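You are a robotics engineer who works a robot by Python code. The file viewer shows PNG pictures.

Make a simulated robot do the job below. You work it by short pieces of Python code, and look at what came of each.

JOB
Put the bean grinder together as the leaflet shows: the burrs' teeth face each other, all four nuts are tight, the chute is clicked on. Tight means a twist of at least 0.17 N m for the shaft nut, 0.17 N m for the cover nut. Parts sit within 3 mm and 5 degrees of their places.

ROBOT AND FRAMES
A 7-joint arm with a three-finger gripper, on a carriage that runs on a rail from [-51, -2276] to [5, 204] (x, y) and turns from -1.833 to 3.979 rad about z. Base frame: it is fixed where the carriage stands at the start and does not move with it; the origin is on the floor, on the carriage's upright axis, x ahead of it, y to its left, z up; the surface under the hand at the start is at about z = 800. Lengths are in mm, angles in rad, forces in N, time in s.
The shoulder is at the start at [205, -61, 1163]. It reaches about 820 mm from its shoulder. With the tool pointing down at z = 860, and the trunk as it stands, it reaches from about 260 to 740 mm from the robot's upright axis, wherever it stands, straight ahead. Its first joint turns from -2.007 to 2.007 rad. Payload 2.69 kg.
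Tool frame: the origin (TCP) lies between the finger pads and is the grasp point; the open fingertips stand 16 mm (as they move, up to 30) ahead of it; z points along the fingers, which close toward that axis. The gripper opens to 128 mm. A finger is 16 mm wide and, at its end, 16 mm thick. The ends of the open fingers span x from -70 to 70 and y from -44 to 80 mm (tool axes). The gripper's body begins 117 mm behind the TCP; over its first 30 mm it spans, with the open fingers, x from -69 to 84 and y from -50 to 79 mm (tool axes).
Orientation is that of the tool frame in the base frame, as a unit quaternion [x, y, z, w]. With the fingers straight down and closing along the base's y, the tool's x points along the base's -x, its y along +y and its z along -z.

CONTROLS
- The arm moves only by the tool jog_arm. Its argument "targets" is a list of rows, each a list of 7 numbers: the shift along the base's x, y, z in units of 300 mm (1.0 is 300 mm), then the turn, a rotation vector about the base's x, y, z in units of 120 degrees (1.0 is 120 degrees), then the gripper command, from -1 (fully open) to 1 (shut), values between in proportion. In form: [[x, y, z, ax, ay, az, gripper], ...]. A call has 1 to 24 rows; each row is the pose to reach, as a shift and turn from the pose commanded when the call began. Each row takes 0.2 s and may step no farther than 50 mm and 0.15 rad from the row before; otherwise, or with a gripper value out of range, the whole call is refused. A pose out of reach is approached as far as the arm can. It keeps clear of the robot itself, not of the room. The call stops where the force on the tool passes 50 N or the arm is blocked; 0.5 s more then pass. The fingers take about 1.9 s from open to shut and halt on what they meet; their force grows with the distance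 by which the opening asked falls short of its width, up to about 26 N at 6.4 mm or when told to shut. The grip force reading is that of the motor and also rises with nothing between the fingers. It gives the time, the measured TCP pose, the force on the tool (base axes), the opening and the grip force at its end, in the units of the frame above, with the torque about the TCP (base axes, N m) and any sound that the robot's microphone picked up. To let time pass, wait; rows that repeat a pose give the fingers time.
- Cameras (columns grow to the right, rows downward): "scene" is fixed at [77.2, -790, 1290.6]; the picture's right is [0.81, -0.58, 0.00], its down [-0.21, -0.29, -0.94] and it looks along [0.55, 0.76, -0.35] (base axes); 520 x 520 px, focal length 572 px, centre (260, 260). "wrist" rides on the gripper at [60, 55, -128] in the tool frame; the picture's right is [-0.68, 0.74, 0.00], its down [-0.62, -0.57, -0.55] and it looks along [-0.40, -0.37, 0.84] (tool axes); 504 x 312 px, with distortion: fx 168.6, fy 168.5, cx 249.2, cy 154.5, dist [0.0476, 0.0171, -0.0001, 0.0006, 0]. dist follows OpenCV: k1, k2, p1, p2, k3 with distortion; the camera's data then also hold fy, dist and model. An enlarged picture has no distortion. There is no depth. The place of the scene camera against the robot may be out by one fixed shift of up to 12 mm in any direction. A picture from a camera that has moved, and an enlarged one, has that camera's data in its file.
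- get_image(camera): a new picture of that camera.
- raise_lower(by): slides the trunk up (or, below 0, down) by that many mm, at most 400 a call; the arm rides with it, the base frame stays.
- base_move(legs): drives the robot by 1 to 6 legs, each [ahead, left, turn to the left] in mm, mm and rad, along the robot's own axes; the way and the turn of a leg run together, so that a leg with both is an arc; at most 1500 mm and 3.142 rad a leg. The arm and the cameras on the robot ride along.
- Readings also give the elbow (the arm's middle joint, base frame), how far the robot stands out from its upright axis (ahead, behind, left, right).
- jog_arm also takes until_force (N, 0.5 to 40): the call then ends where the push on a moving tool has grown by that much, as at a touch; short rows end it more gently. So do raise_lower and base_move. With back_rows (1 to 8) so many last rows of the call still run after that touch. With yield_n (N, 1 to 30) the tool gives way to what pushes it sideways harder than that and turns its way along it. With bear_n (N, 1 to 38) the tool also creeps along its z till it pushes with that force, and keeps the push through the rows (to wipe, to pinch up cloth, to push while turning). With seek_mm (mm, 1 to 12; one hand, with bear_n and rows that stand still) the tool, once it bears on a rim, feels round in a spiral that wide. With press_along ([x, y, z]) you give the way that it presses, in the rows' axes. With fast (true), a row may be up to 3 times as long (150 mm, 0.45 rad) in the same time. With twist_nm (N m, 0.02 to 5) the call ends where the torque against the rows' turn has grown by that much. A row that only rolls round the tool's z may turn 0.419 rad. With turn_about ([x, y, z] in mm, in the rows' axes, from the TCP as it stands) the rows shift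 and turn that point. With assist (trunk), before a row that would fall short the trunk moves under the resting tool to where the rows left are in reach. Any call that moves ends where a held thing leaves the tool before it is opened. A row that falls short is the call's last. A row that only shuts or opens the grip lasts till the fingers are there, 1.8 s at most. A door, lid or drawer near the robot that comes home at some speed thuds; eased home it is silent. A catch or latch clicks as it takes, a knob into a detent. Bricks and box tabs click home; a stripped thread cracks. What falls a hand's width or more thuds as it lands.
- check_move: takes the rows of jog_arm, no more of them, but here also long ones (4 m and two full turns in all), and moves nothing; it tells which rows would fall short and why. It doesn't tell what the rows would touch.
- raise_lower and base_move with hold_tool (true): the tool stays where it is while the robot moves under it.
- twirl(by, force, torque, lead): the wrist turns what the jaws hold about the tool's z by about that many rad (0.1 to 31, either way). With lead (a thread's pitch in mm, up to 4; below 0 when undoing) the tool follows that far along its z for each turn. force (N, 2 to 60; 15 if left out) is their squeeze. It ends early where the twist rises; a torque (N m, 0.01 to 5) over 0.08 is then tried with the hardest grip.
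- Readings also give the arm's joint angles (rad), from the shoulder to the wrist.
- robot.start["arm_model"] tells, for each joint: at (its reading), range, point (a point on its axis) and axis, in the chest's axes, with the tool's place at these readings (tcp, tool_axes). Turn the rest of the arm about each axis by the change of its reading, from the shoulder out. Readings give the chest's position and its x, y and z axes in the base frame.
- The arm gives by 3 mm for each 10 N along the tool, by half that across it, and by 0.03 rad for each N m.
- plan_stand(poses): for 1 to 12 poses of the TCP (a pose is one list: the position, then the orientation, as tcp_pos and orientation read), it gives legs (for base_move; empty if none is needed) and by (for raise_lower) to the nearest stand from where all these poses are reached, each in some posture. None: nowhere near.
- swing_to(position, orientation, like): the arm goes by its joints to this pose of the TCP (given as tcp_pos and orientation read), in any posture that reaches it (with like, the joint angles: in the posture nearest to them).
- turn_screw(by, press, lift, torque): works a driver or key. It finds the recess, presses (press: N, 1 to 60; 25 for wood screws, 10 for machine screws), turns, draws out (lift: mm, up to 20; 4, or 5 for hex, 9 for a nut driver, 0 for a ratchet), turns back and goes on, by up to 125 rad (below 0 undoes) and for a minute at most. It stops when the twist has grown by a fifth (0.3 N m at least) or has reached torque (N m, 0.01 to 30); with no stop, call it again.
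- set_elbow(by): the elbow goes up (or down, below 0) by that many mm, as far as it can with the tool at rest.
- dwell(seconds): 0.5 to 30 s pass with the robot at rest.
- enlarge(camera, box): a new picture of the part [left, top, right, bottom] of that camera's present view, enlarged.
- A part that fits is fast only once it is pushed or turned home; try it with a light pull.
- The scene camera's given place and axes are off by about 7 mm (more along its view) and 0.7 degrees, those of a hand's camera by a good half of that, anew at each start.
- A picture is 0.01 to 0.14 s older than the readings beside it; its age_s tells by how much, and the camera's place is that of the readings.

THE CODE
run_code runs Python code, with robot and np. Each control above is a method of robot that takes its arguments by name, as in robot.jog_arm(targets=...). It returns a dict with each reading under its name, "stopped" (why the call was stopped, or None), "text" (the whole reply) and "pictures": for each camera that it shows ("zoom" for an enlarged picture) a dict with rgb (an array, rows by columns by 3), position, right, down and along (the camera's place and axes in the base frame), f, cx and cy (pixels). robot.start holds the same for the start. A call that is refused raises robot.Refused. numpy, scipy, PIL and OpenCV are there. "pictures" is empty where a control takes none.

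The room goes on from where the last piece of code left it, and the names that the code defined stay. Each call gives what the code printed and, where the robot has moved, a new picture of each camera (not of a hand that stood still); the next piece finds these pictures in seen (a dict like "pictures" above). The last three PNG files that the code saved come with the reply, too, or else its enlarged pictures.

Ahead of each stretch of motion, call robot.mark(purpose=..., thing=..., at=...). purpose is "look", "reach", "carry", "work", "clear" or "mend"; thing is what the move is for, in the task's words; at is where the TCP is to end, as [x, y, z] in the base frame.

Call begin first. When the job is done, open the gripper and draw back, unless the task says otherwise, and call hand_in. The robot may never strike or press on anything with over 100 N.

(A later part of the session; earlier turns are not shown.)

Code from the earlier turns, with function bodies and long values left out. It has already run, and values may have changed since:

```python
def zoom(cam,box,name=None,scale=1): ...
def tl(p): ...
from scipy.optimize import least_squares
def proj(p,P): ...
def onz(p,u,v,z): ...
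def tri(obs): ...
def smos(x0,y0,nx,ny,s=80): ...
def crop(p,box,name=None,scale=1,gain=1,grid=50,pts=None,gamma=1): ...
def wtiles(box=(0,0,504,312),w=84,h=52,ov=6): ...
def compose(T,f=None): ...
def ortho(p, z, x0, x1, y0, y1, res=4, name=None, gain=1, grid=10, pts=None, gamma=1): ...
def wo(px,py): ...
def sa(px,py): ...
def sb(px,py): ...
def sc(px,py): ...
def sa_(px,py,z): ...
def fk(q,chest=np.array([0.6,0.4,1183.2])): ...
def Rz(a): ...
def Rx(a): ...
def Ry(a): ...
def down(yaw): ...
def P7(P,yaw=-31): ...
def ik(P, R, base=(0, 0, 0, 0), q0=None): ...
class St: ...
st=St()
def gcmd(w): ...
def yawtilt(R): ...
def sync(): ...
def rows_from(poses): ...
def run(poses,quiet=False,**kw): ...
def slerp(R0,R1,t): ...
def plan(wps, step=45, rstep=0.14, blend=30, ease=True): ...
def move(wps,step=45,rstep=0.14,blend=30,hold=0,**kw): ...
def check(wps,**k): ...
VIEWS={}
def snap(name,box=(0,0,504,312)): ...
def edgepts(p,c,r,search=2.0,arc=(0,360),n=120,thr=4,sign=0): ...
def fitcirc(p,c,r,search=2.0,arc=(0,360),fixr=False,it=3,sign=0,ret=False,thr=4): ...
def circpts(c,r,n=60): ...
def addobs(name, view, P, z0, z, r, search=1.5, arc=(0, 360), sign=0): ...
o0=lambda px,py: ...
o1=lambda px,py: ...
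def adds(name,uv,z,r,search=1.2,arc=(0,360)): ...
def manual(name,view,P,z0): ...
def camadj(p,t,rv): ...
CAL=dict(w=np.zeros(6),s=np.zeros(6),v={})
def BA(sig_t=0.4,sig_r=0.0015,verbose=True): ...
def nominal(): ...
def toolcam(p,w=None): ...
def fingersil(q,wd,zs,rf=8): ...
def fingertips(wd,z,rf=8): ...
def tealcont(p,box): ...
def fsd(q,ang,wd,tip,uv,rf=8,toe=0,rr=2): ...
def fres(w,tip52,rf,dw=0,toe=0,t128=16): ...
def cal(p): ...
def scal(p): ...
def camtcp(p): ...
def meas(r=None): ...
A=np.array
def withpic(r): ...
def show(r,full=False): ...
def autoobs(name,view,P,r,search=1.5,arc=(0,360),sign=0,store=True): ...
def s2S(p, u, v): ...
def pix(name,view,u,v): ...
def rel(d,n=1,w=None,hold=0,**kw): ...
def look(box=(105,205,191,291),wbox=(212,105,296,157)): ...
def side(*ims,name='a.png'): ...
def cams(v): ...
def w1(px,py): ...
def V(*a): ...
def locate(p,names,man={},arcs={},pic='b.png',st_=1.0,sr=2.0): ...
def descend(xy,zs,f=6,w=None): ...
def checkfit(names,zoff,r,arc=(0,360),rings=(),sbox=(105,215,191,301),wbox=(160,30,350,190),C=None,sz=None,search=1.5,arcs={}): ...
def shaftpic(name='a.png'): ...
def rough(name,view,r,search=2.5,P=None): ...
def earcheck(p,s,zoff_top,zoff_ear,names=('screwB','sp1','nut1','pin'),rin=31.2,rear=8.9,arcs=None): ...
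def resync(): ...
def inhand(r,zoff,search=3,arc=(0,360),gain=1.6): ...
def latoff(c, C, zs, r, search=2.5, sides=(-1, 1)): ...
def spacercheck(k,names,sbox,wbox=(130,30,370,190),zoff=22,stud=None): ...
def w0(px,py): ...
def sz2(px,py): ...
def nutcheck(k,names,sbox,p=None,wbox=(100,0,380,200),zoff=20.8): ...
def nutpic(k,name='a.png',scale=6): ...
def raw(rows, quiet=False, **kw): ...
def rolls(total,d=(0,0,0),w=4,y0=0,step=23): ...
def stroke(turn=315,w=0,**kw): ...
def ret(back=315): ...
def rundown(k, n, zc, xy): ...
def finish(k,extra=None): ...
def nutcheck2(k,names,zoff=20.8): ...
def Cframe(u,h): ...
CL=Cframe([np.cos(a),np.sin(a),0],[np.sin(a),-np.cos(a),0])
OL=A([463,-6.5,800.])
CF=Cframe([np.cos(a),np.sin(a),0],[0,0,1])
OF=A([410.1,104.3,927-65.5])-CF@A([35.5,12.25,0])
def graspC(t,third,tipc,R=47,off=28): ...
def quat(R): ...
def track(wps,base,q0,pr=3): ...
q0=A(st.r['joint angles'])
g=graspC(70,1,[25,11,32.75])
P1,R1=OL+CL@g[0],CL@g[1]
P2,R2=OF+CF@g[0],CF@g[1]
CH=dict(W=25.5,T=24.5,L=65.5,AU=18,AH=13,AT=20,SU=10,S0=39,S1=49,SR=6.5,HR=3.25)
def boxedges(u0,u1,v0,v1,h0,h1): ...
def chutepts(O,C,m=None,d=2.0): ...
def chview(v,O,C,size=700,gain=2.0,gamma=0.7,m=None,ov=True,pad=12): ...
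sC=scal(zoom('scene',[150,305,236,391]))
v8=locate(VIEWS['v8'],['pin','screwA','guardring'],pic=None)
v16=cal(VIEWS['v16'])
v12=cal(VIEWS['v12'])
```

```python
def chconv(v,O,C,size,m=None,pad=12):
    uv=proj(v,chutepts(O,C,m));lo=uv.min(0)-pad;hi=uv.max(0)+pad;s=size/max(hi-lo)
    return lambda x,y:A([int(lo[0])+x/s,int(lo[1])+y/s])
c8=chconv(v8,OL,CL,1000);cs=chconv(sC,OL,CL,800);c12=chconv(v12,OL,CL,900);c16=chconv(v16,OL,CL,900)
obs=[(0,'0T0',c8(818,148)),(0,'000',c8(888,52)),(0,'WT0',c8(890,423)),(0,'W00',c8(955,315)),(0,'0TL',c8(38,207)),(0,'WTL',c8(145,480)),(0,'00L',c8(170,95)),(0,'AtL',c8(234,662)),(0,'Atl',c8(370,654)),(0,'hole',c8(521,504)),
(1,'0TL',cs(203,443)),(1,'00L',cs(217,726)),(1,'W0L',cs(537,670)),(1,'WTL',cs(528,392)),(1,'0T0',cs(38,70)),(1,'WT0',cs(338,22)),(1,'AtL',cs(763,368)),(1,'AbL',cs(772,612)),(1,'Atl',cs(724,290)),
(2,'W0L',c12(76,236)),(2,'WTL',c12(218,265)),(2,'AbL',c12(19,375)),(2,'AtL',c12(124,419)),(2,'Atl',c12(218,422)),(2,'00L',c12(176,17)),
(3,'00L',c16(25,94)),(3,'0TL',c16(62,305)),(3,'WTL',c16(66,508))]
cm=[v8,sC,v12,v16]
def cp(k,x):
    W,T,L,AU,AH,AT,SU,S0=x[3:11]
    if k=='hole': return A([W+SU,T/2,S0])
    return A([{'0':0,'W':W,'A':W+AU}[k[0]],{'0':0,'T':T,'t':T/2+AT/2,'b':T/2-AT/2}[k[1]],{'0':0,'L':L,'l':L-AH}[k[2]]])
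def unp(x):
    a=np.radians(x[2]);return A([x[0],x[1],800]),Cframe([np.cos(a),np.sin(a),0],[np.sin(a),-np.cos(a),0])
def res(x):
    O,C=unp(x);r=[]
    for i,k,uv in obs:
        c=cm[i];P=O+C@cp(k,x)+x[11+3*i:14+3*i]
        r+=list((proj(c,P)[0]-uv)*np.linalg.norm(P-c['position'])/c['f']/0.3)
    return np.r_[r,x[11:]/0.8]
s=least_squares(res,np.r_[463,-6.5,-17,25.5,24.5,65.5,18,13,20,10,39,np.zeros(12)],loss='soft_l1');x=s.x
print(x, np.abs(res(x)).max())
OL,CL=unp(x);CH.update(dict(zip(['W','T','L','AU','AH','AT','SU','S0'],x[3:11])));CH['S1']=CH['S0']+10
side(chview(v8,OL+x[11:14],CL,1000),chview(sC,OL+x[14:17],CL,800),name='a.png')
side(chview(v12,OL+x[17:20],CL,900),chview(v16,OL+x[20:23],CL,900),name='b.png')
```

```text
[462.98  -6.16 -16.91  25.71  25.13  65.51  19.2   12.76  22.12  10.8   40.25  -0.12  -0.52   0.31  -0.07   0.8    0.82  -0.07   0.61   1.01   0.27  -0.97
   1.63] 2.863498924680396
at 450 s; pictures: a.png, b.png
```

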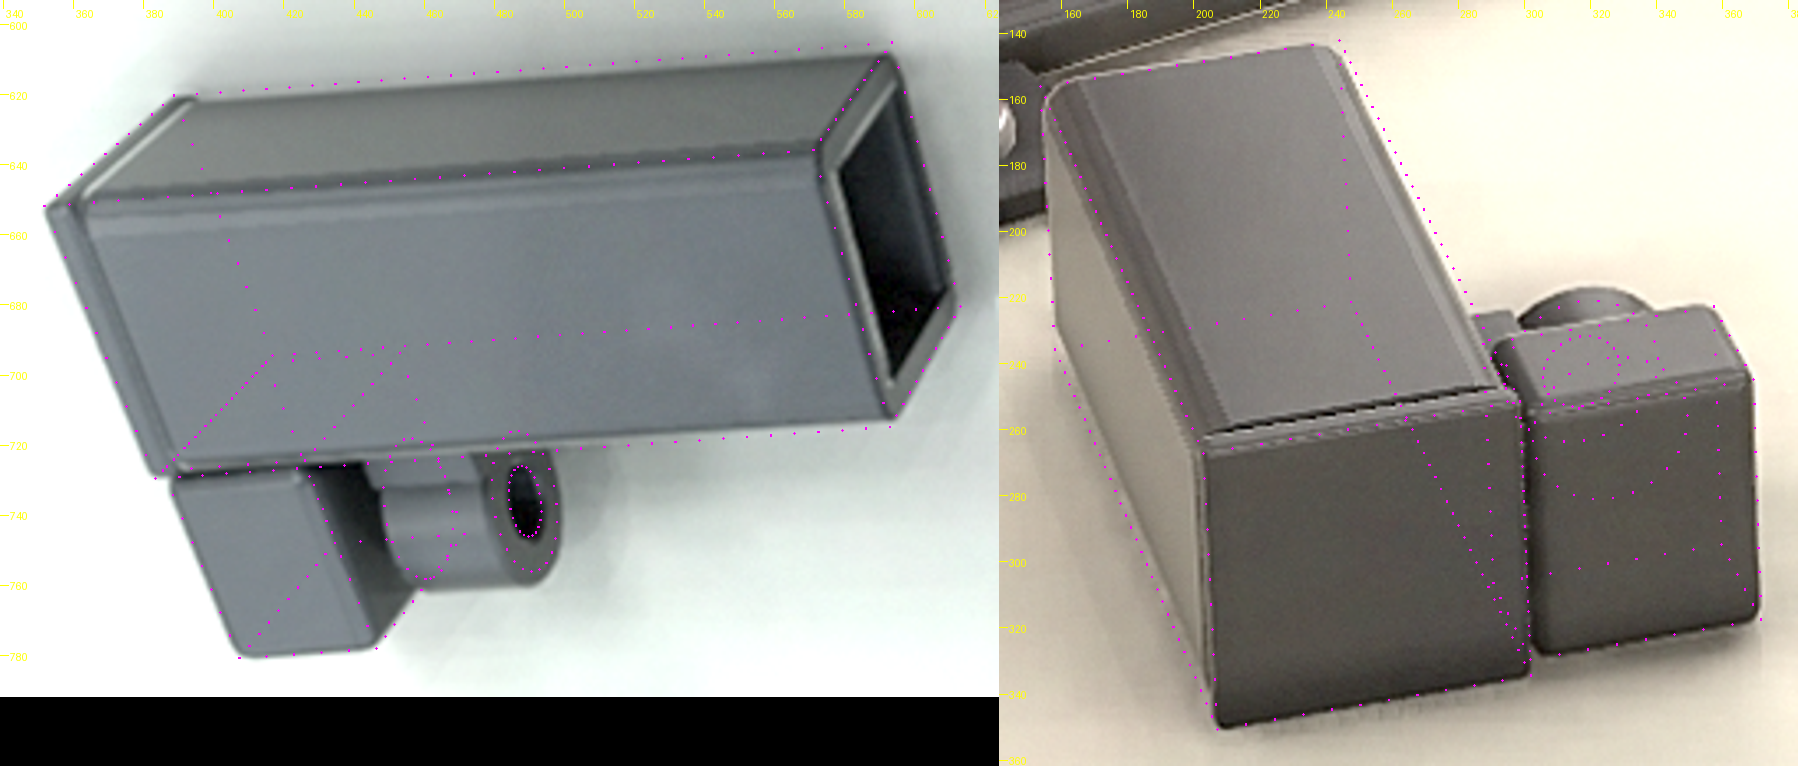

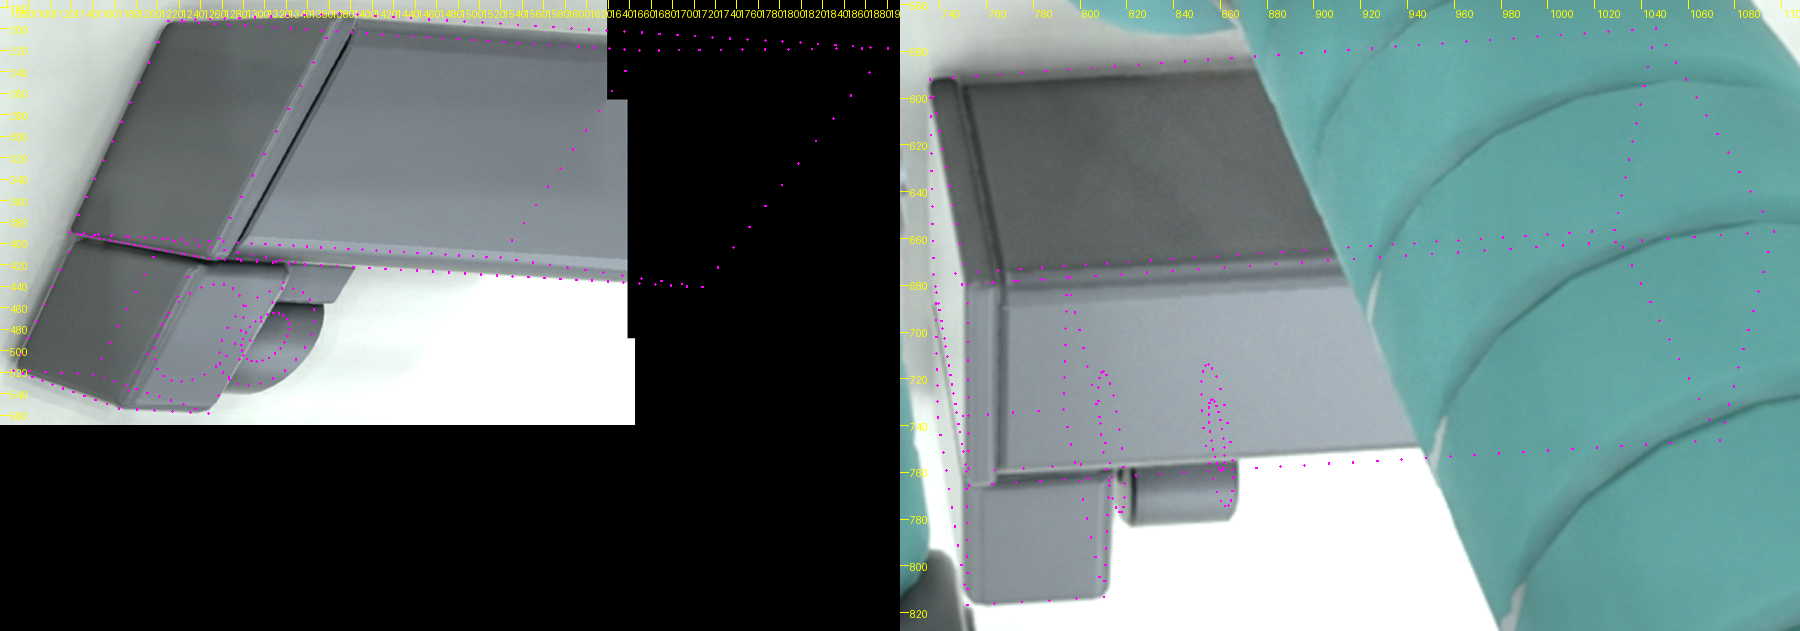

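```python
CH.update(W=25.7,T=25.0,L=65.5,AU=19.3,AH=13,AT=22,SU=11,S0=40.1,S1=50.5,SR=7.5,HR=3.4)
yawC=73.1
GP=OL+CL@A([0.8,30.5,32.75]);print(GP)
resync();st.R=down(-101.85)@np.eye(3) if False else st.R
robot.mark(purpose='clear',thing='cover nut',at=[525,101,1005])
run([(st.P,st.R,31)],quiet=True)
move([(V(525,101,1000),None,31)],step=20,quiet=True)
robot.mark(purpose='reach',thing='chute',at=list(map(float,GP)))
r=move([(V(521,92,1012),down(-90),40),(V(470,-15,1005),down(20),80),(V(GP[0],GP[1],890),down(yawC),90)],blend=40)
v=cal(snap('v18',(100,0,420,260)))
crop(v,[0,0,v['rgb'].shape[1],v['rgb'].shape[0]],'a.png',0.8,1.5,grid=200,pts=proj(v,chutepts(OL,CL)))
```

```text
[454.22 -37.72 830.5 ]
t 457.1 P [454.04 -38.55 890.59] rd [453.7, -37.9, 890.7] cmd [454.22 -37.72 890.  ] ypr [73.49 -0.16 -0.02] F [0.0, 0.5, -0.6] T [0.0, 0.01, 0.02] w 89.8 gf 0.0 q [0.188, -0.649, 0.593, 2.349, -0.058, 0.229, -0.881]
at 457 s; pictures: scene, wrist, a.png
```

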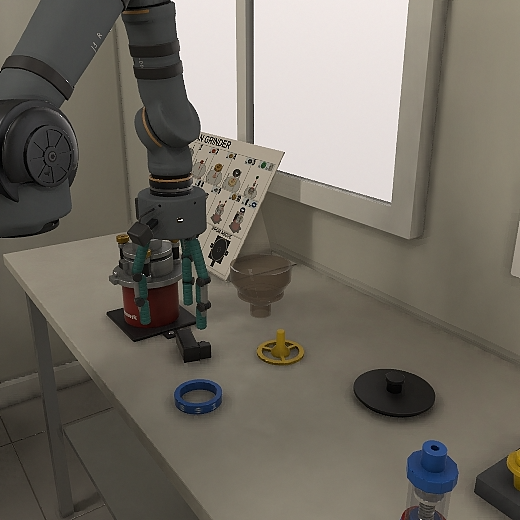

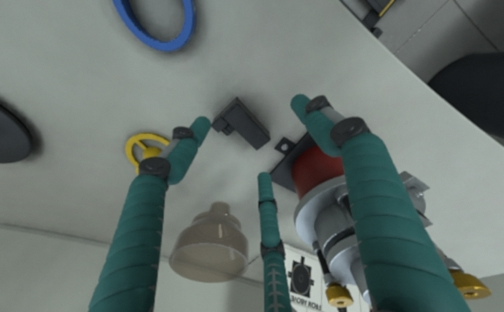

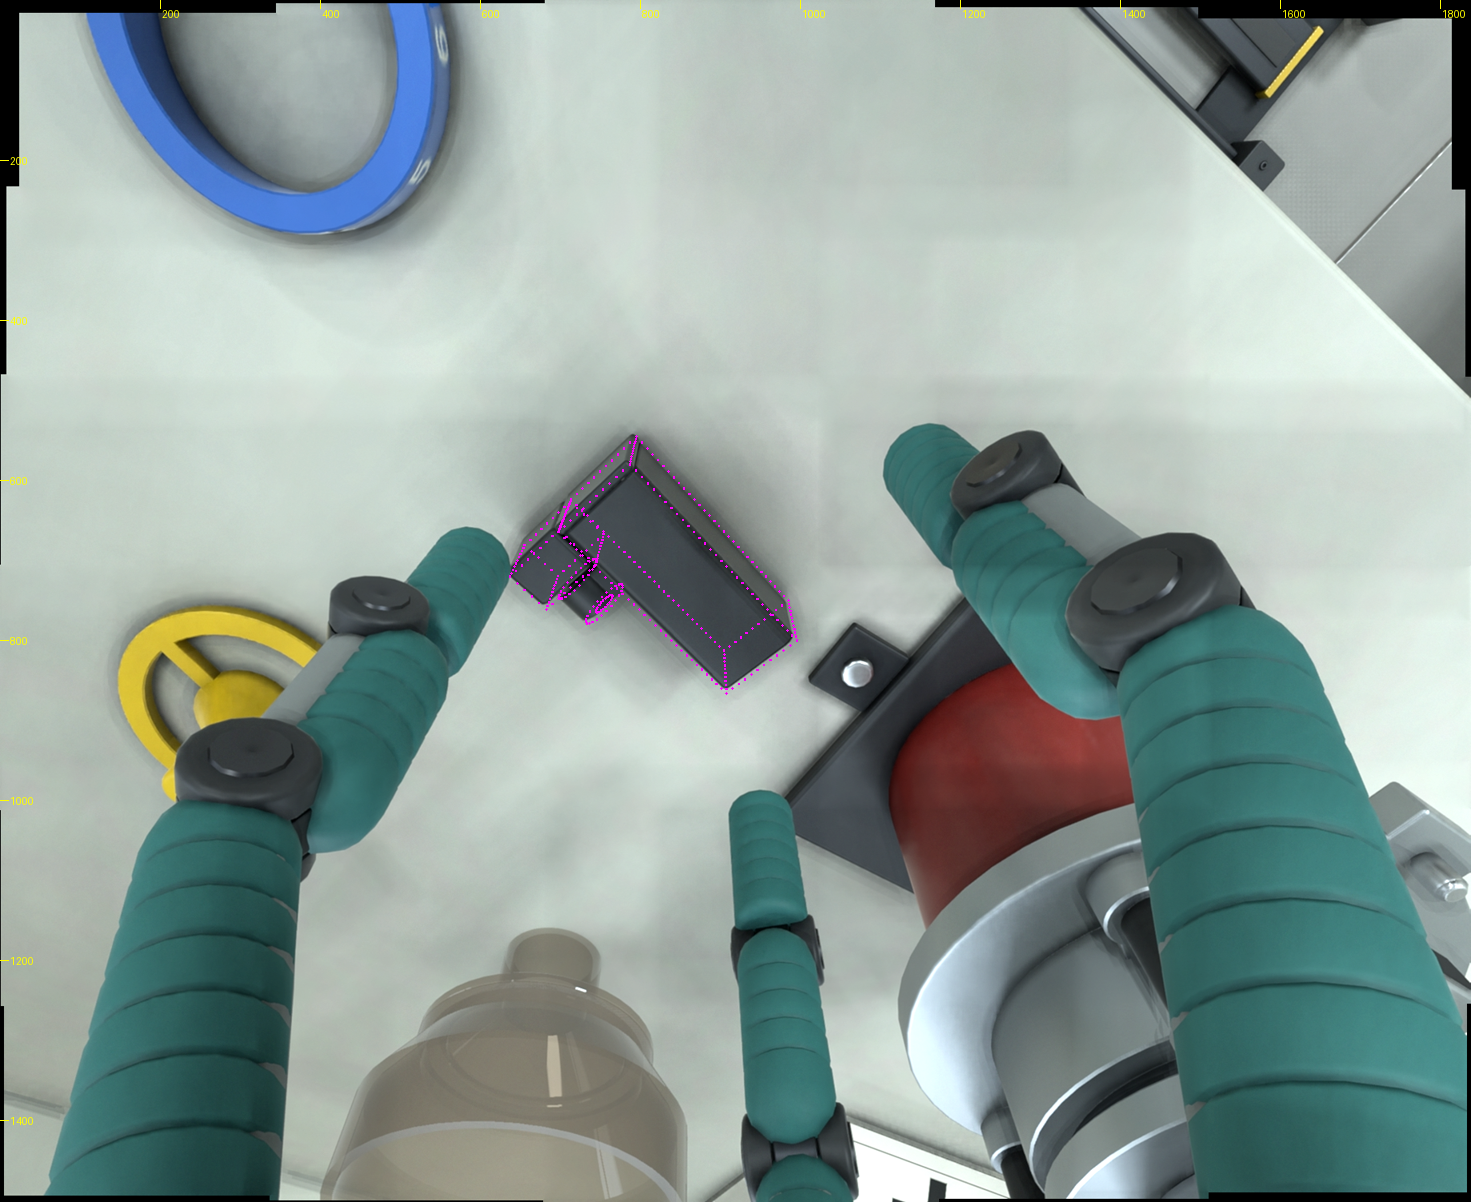

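```python
v=cal(VIEWS['v18'])
a=chview(v,OL,CL,900,gain=2.2,pad=25);b=chview(v,OL,CL,900,gain=2.2,pad=25,ov=False);side(a,b)
print(fitcirc(v,[470.37,25.94,806.92],4.65,1.8))
check([(GP,None,90)],step=15)
```

```text
[470.14  24.19 806.92   4.68   0.1  120.  ]
6 every row is in reach
at 457 s; pictures: scene, wrist, a.png
```

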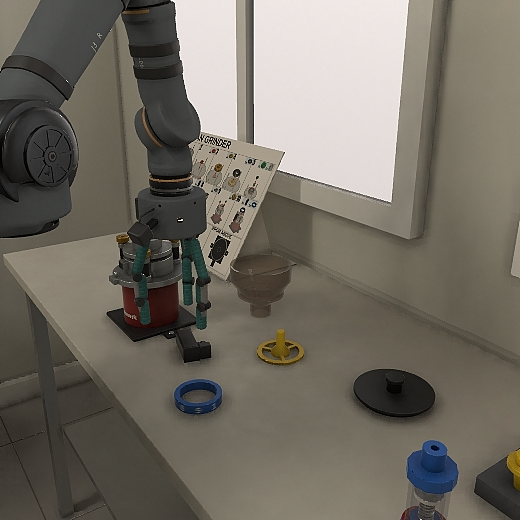

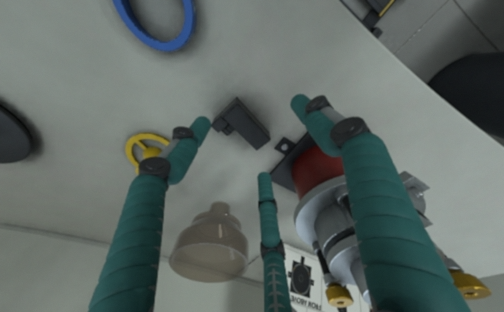

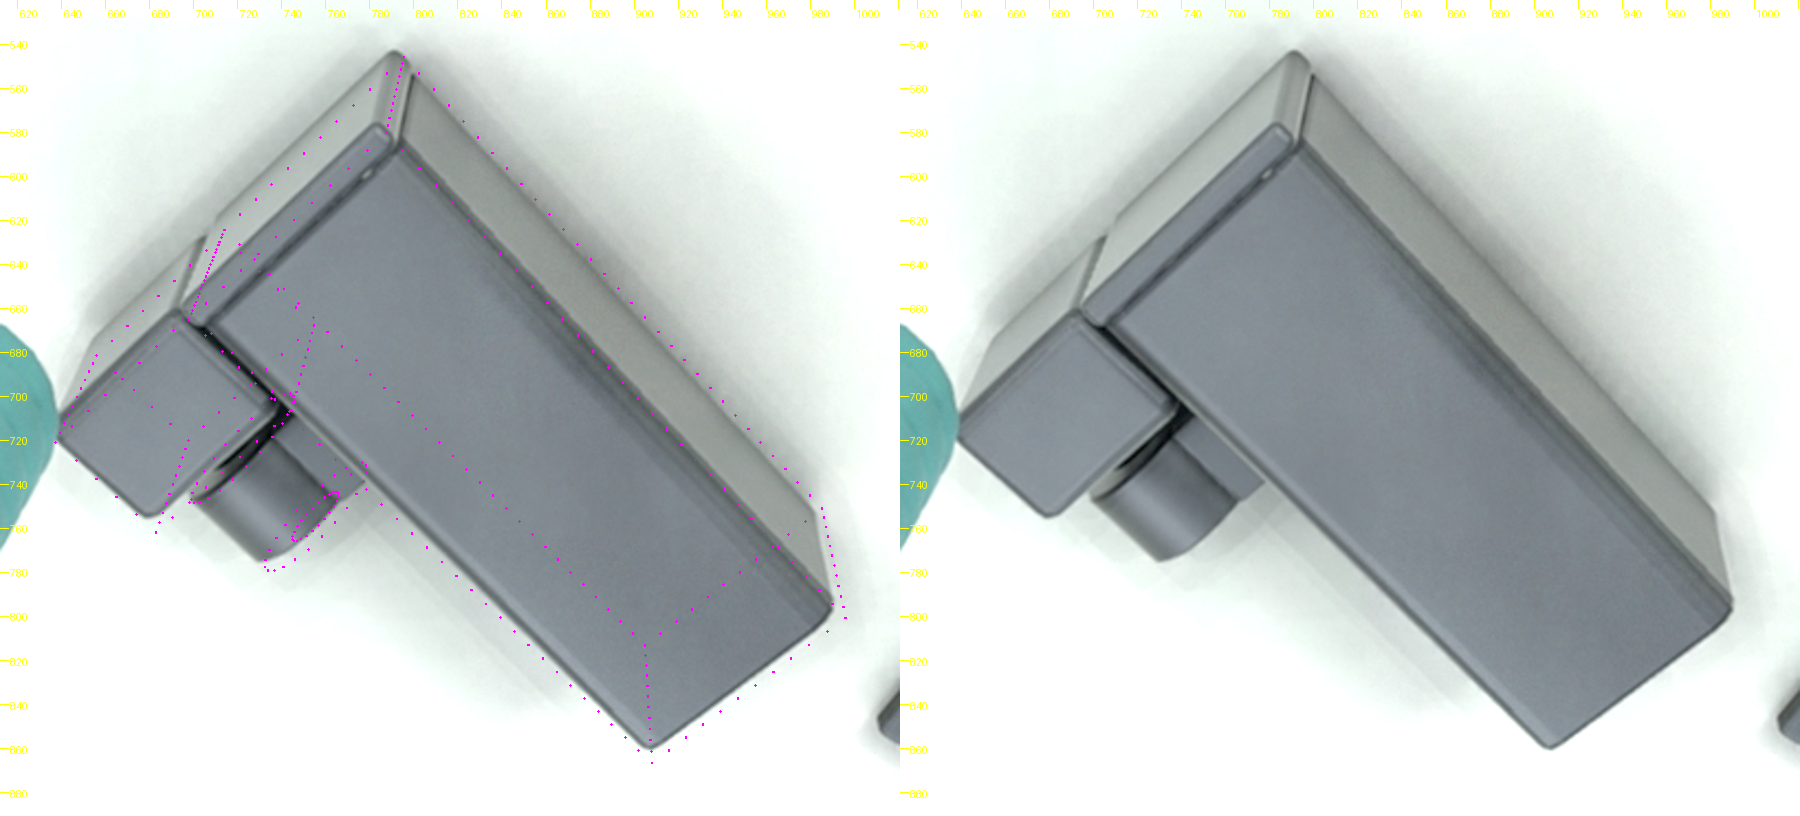

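```python
r=move([(V(GP[0],GP[1]-0.4,838),None,88)],step=22,quiet=True)
r=descend([GP[0],GP[1]-0.4],[833.5,830.6],f=6,w=86)
v=cal(snap('v19',(150,60,350,220)))
crop(v,[0,0,v['rgb'].shape[1],v['rgb'].shape[0]],'a.png',1.1,1.7,grid=200,pts=proj(v,chutepts(OL,CL)))
s=scal(zoom('scene',[140,295,236,391]))
crop(s,[0,0,520,520],'b.png',1.8,1.5,pts=proj(s,chutepts(OL,CL)))
```

```text
t 459.8 P [454.9  -38.21 831.99] rd [453.7, -38.5, 833.5] cmd [454.22 -38.12 830.6 ] ypr [73.42  0.06  0.08] F [-0.1, 0.3, 0.8] T [0.02, 0.0, 0.01] w 85.9 gf 0.0 q [0.284, -0.785, 0.812, 2.276, 0.007, 0.063, -0.82]
at 460 s; pictures: scene, wrist, a.png, b.png
```

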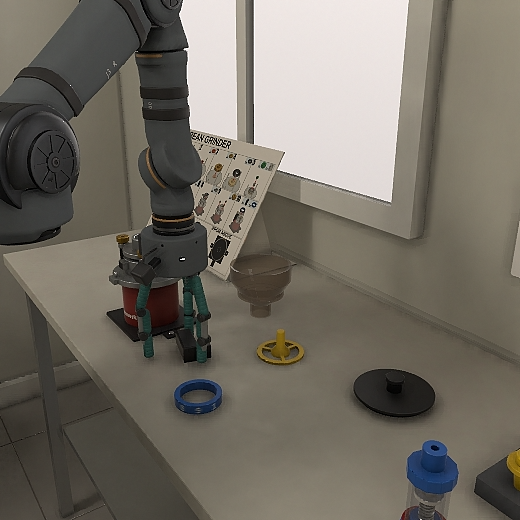

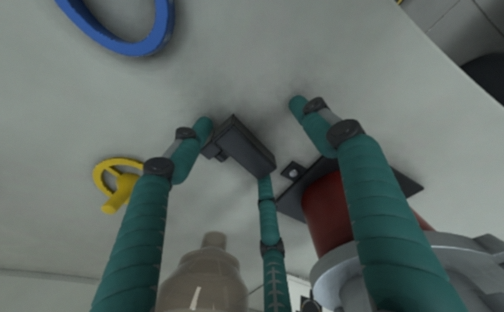

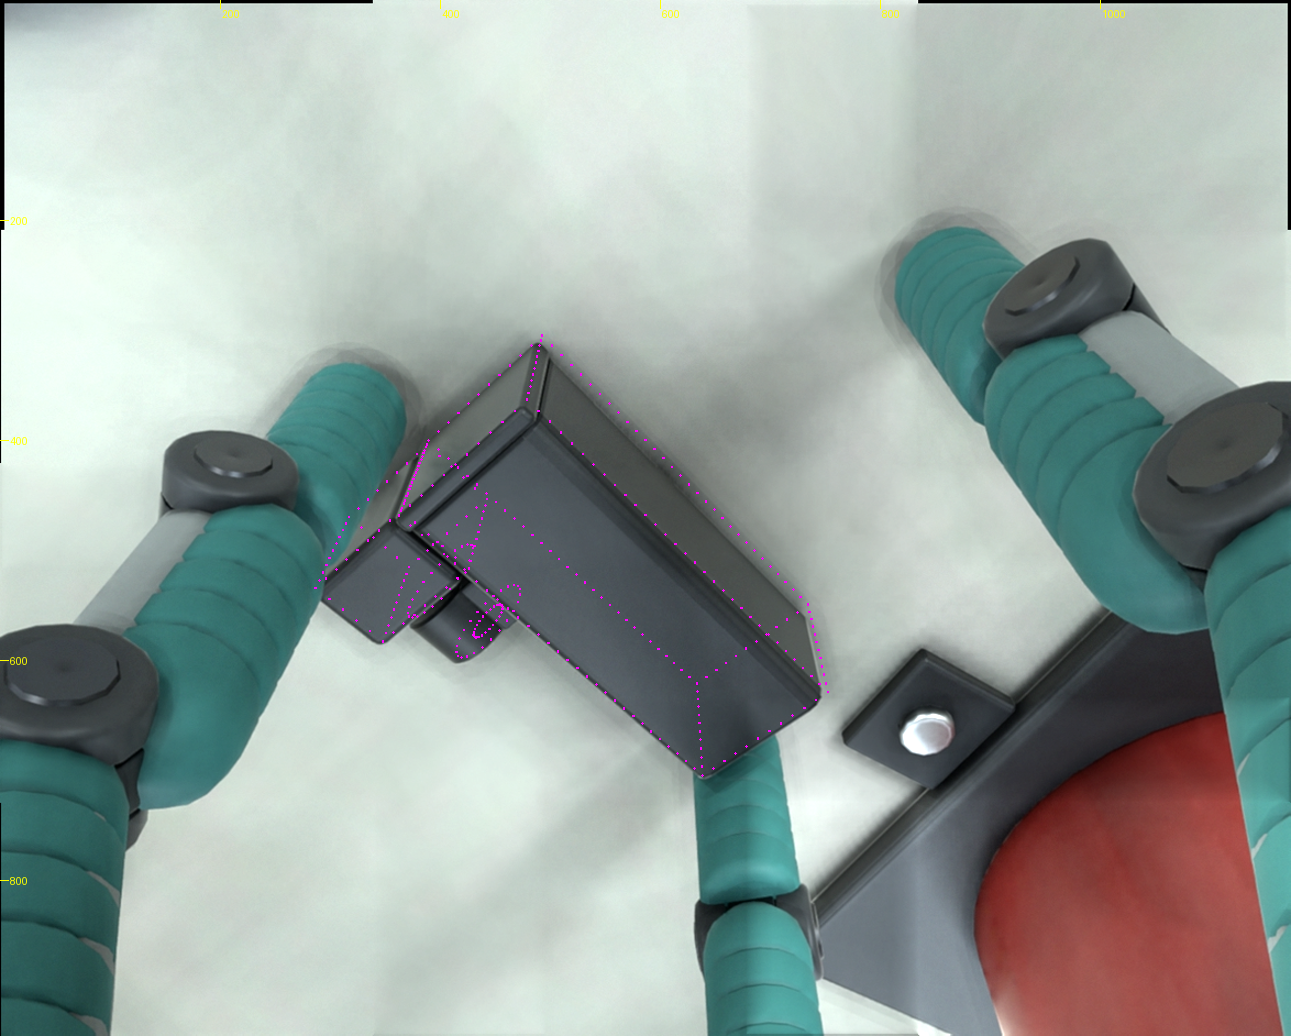

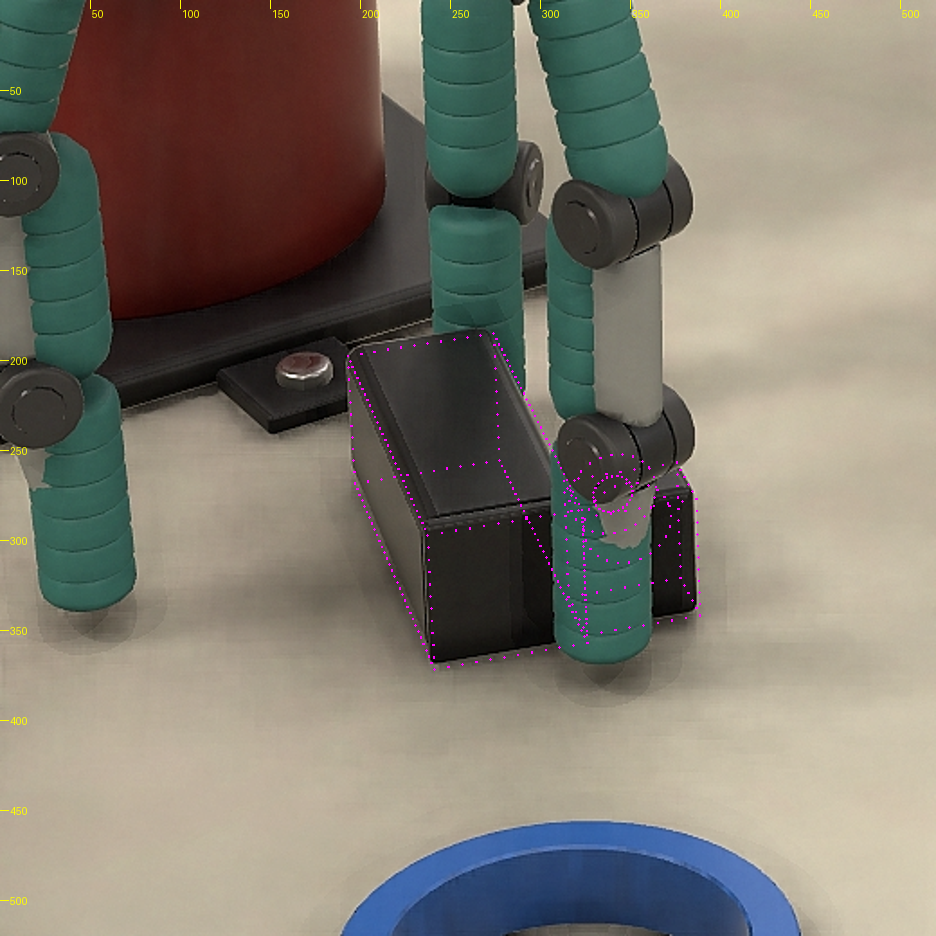

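```python
def fingerpts(P,R,w,off):
    pts=[]
    for a in (90,210,330):
        c=A([np.cos(np.radians(a)),np.sin(np.radians(a)),0])*(w/2+8)
        t=np.linspace(0,2*np.pi,20,endpoint=False)
        for z in (off-8,off-25):
            pts.append(c+np.stack([8*np.cos(t),8*np.sin(t),0*t+z],1))
        pts.append([c+A([0,0,off])])
    return P+np.vstack(pts)@R.T
Pn=V(GP[0],GP[1]-0.4,832)
a=crop(s,[0,150,420,400],None,3,1.5,pts=proj(s,fingerpts(Pn,down(73.1),86,27)))
a.save('a.png')
crop(v,[150,150,1000,900],'b.png',1.4,1.5,pts=proj(v,fingerpts(v['P'],v['R'],86,27)))
```

```text
at 460 s; pictures: a.png, b.png
```

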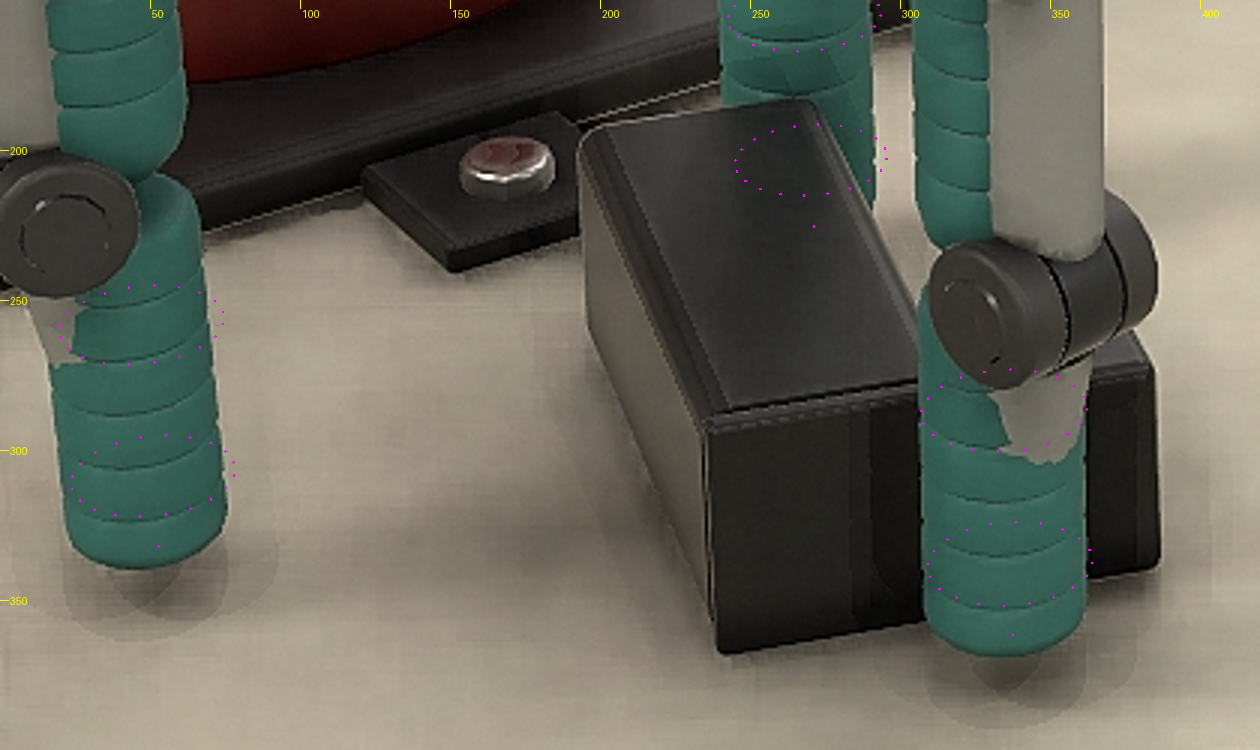

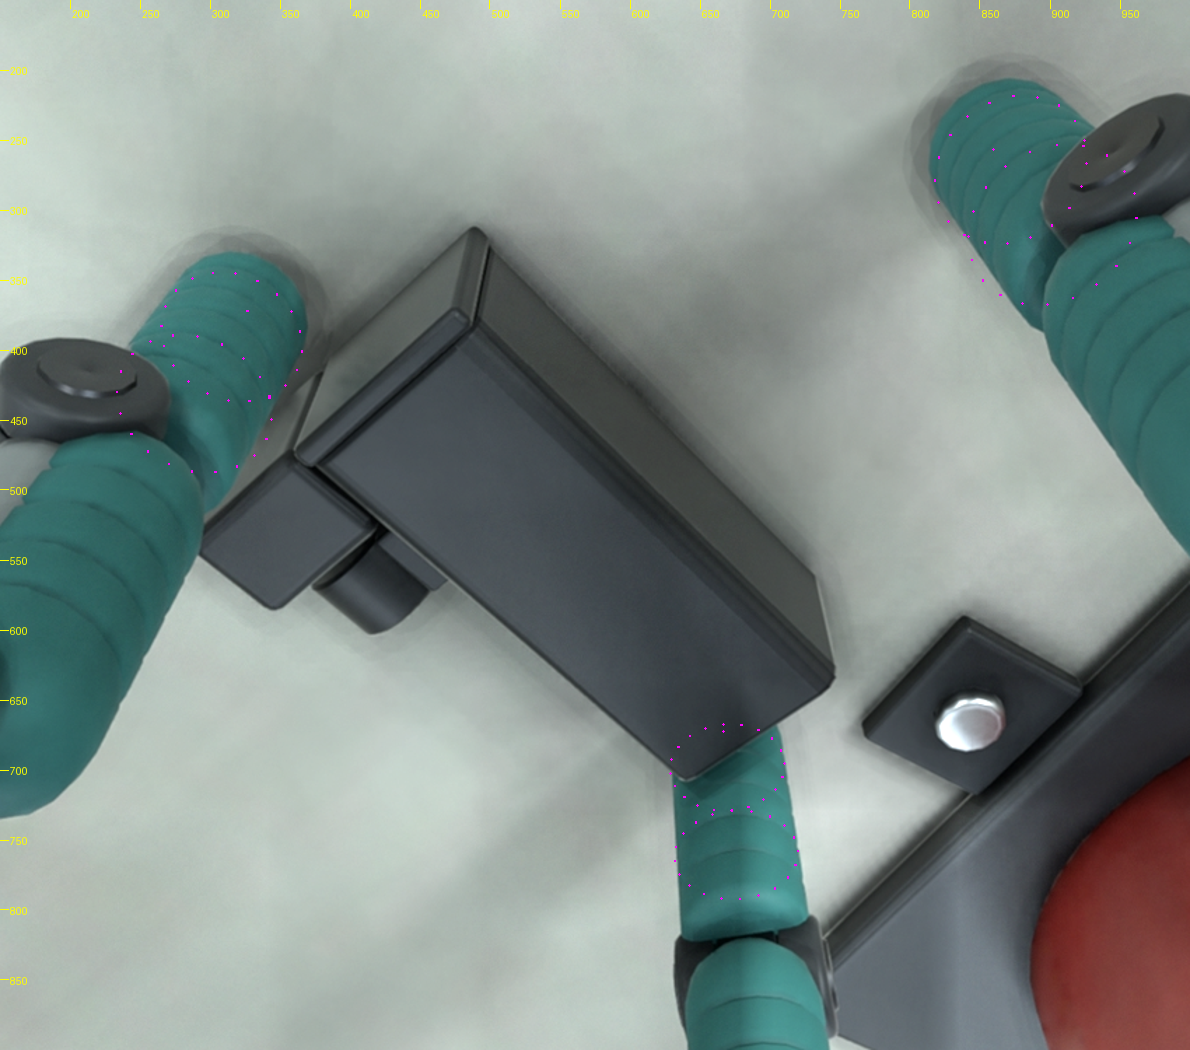

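```python
P=st.P+CL@A([0.6,-0.6,0])
r=run([(P,st.R,80),(P,st.R,76),(P,st.R,0)])
print(r['text'])
v=cal(snap('v20',(150,60,350,220)))
crop(v,[150,150,1000,900],'a.png',1.4,1.5,pts=proj(v,np.vstack([chutepts(OL,CL)])))
```

```text
t 465.5 P [452.21 -39.21 831.37] rd [454.2, -38.1, 832.3] cmd [454.8 -38.3 830. ] ypr [73.54  0.06 -0.07] F [-0.1, 0.2, 0.7] T [-0.06, 0.0, 0.0] w 76.9 gf 26.1 q [0.284, -0.785, 0.815, 2.276, 0.007, 0.061, -0.82]
    mean force: [0.02, -0.04, 0.48]
clock: 465.5
tcp_pos: [454.2, -38.1, 832.3]
orientation: [-0.598, 0.801, 0.0, -0.001]
wrist_force: [-0.1, 0.2, 0.7]
mean force: [0.02, -0.04, 0.48]
wrist_torque: [-0.06, 0.0, 0.0]
grip_width: 76.9
grip_force: 26.1
joint angles: [0.284, -0.785, 0.815, 2.276, 0.007, 0.061, -0.82]
elbow: [413.4, -61.9, 1339.7]
joints allow a turn about the tool's z of: [6.283, -5.061]
trunk travel left (down, up): [-791.0, 199.0]
robot x, y, heading: [-0.8, -130.3, 0.0]
stands out: [519.0, 219.0, 544.0, 2360.0]
chest position: [-3.2, -127.8, 1171.0]
chest axes: [[1.0, -0.0007, 0.0], [0.0007, 1.0, 0.0], [0.0, 0.0, 1.0]]
at 469 s; pictures: scene, wrist, a.png
```

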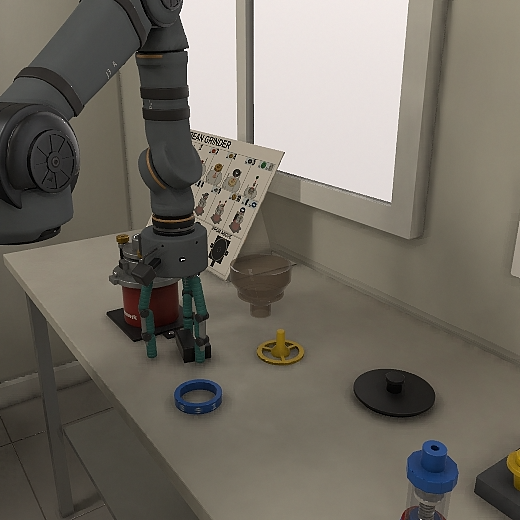

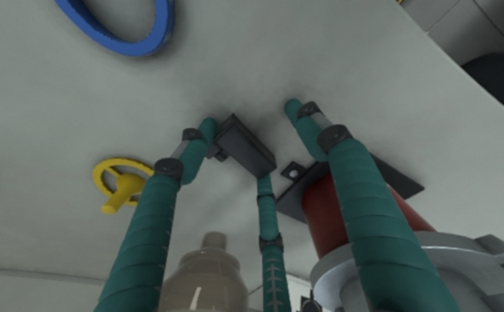

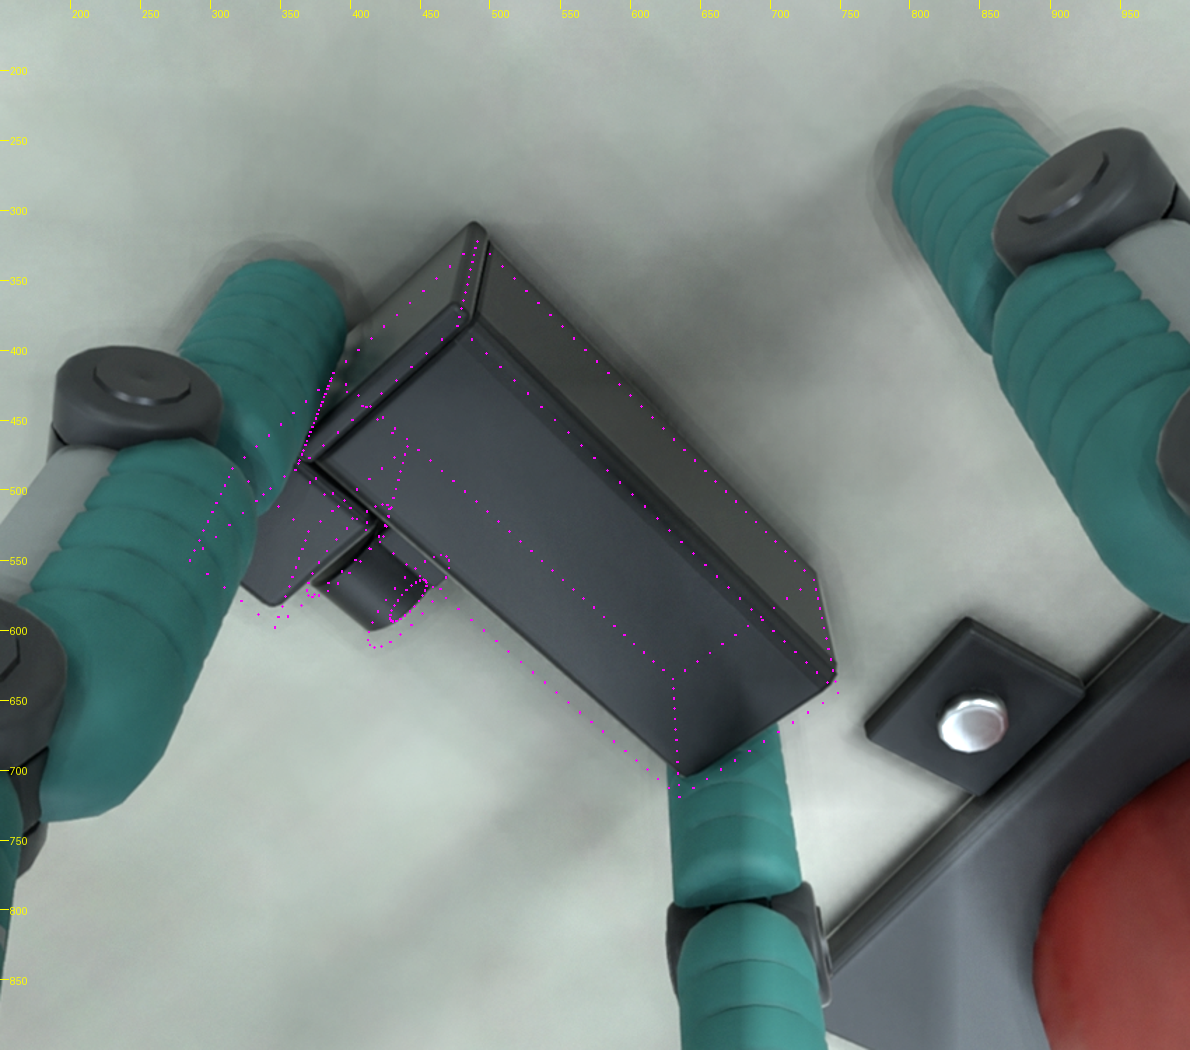

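```python
Pg=V(454.2,-38.1,832);Rg=down(73.45)
Ot=Rg.T@(OL-Pg);Ct=Rg.T@CL
def sockC(): return A([CH['W']+CH['SU'],CH['T']/2,CH['S0']])
def tcp_for(sock,C=None):
    C=CF if C is None else C
    R=C@Ct.T;return A(sock)-R@(Ot+Ct@sockC()),R
PF,RF=tcp_for([410.1,104.3,900]);print(PF,RF)
q0=A(st.r['joint angles'])
Rmid=slerp(Rg,RF,0.4)
o=track([(V(452,-39,880),None,None),(V(375,-45,1000),Rmid,None)],(-1,-128,0,-10),q0,3)
sv=(st.P.copy(),st.R.copy())
for by in (170,200,230):
    st.P=V(379,-45+by,1000);st.R=Rmid
    print(by);track([(PF+V(-12,5,45),RF,None),(PF,RF,None)],(3,-128+by,0,-10),o[-1][0],4)
st.P,st.R=sv
```

```text
[374.72 124.58 893.02] [[ 0.01 -1.   -0.02]
 [-0.    0.02 -1.  ]
 [ 1.    0.01  0.  ]]
0 [454. -39. 845.] [ 0.28 -0.78  0.77  2.3  -0.02  0.09 -0.8 ] 0.0 elb [ 408.  -64. 1355.] wr [ 454.  -38. 1125.]
3 [432. -41. 911.] [ 0.2  -0.83  0.54  2.31 -0.41  0.49 -0.52] 0.0 elb [ 358.  -54. 1401.] wr [ 439.    5. 1187.]
6 [398. -43. 964.] [ 0.03 -0.84  0.46  2.26 -0.61  0.95 -0.49] 0.0 elb [ 325.  -17. 1415.] wr [ 413.   75. 1217.]
9 [ 375.  -45. 1000.] [-0.09 -0.83  0.44  2.22 -0.7   1.25 -0.53] 0.0 elb [ 310.    9. 1417.] wr [ 394.  119. 1226.]
170
0 [378. 125. 997.] [-0.11 -0.83  0.5   2.2  -0.72  1.28 -0.52] 0.0 elb [ 319.  194. 1409.] wr [ 397.  301. 1214.]
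4 [372. 127. 972.] [-0.27 -0.75  0.89  2.01 -0.87  1.52 -0.51] 0.0 elb [ 343.  293. 1326.] wr [ 391.  371. 1109.]
8 [366. 129. 947.] [-0.43 -0.62  1.31  1.74 -1.06  1.84 -0.61] 0.0 elb [ 349.  357. 1213.] wr [377. 406. 985.]
12 [375. 125. 893.] [-0.51 -0.5   1.62  1.44 -1.21  2.01 -0.71] 0.0 elb [ 353.  360. 1123.] wr [381. 405. 893.]
200
0 [378. 154. 997.] [-0.11 -0.83  0.49  2.2  -0.72  1.28 -0.52] 0.0 elb [ 319.  223. 1410.] wr [ 397.  329. 1214.]
4 [372. 143. 972.] [-0.24 -0.77  0.88  2.05 -0.87  1.48 -0.48] 0.0 elb [ 346.  316. 1329.] wr [ 391.  387. 1109.]
8 [366. 134. 947.] [-0.37 -0.66  1.3   1.82 -1.04  1.76 -0.54] 0.0 elb [ 356.  376. 1217.] wr [377. 411. 984.]
12 [375. 125. 893.] [-0.43 -0.56  1.61  1.54 -1.17  1.9  -0.61] 0.0 elb [ 363.  377. 1126.] wr [381. 405. 893.]
230
0 [378. 182. 997.] [-0.1  -0.83  0.49  2.21 -0.72  1.27 -0.52] 0.0 elb [ 319.  252. 1410.] wr [ 397.  357. 1214.]
4 [372. 160. 972.] [-0.21 -0.78  0.87  2.09 -0.87  1.45 -0.46] 0.0 elb [ 349.  338. 1332.] wr [ 391.  403. 1109.]
8 [366. 138. 947.] [-0.31 -0.7   1.29  1.89 -1.03  1.68 -0.48] 0.0 elb [ 363.  394. 1219.] wr [377. 416. 985.]
12 [375. 125. 893.] [-0.36 -0.61  1.6   1.63 -1.15  1.81 -0.52] 0.0 elb [ 373.  393. 1128.] wr [381. 405. 893.]
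at 469 s; pictures: none, as the robot has not moved
```

```python
robot.mark(purpose='carry',thing='chute',at=list(map(float,PF)))
r=move([(V(453,-39,885),None,None),(V(372,-50,1012),Rmid,None)],blend=35,rstep=0.12)
def toolcam(p):
    # calibrated wrist camera in tool axes
    c=cal(p);P,R=camtcp(p);q=dict(c)
    q['position']=R.T@(c['position']-P)
    for k in ('right','down','along'): q[k]=R.T@c[k]
    return q
v=snap('v21',(150,60,350,220));t=toolcam(v)
side(chview(t,Ot,Ct,900,gain=2.0,pad=25),chview(toolcam(VIEWS['v20']),Ot,Ct,900,gain=2.0,pad=25))
```

```text
t 471.0 P [ 370.72  -49.03 1010.86] rd [371.2, -50.3, 1011.3] cmd [ 372.  -50. 1012.] ypr [ 80.1    3.83 -36.05] F [0.1, 0.0, -0.3] T [-0.03, 0.0, 0.0] w 76.9 gf 25.9 q [-0.079, -0.843, 0.407, 2.224, -0.707, 1.295, -0.564]
at 474 s; pictures: scene, wrist, a.png
```

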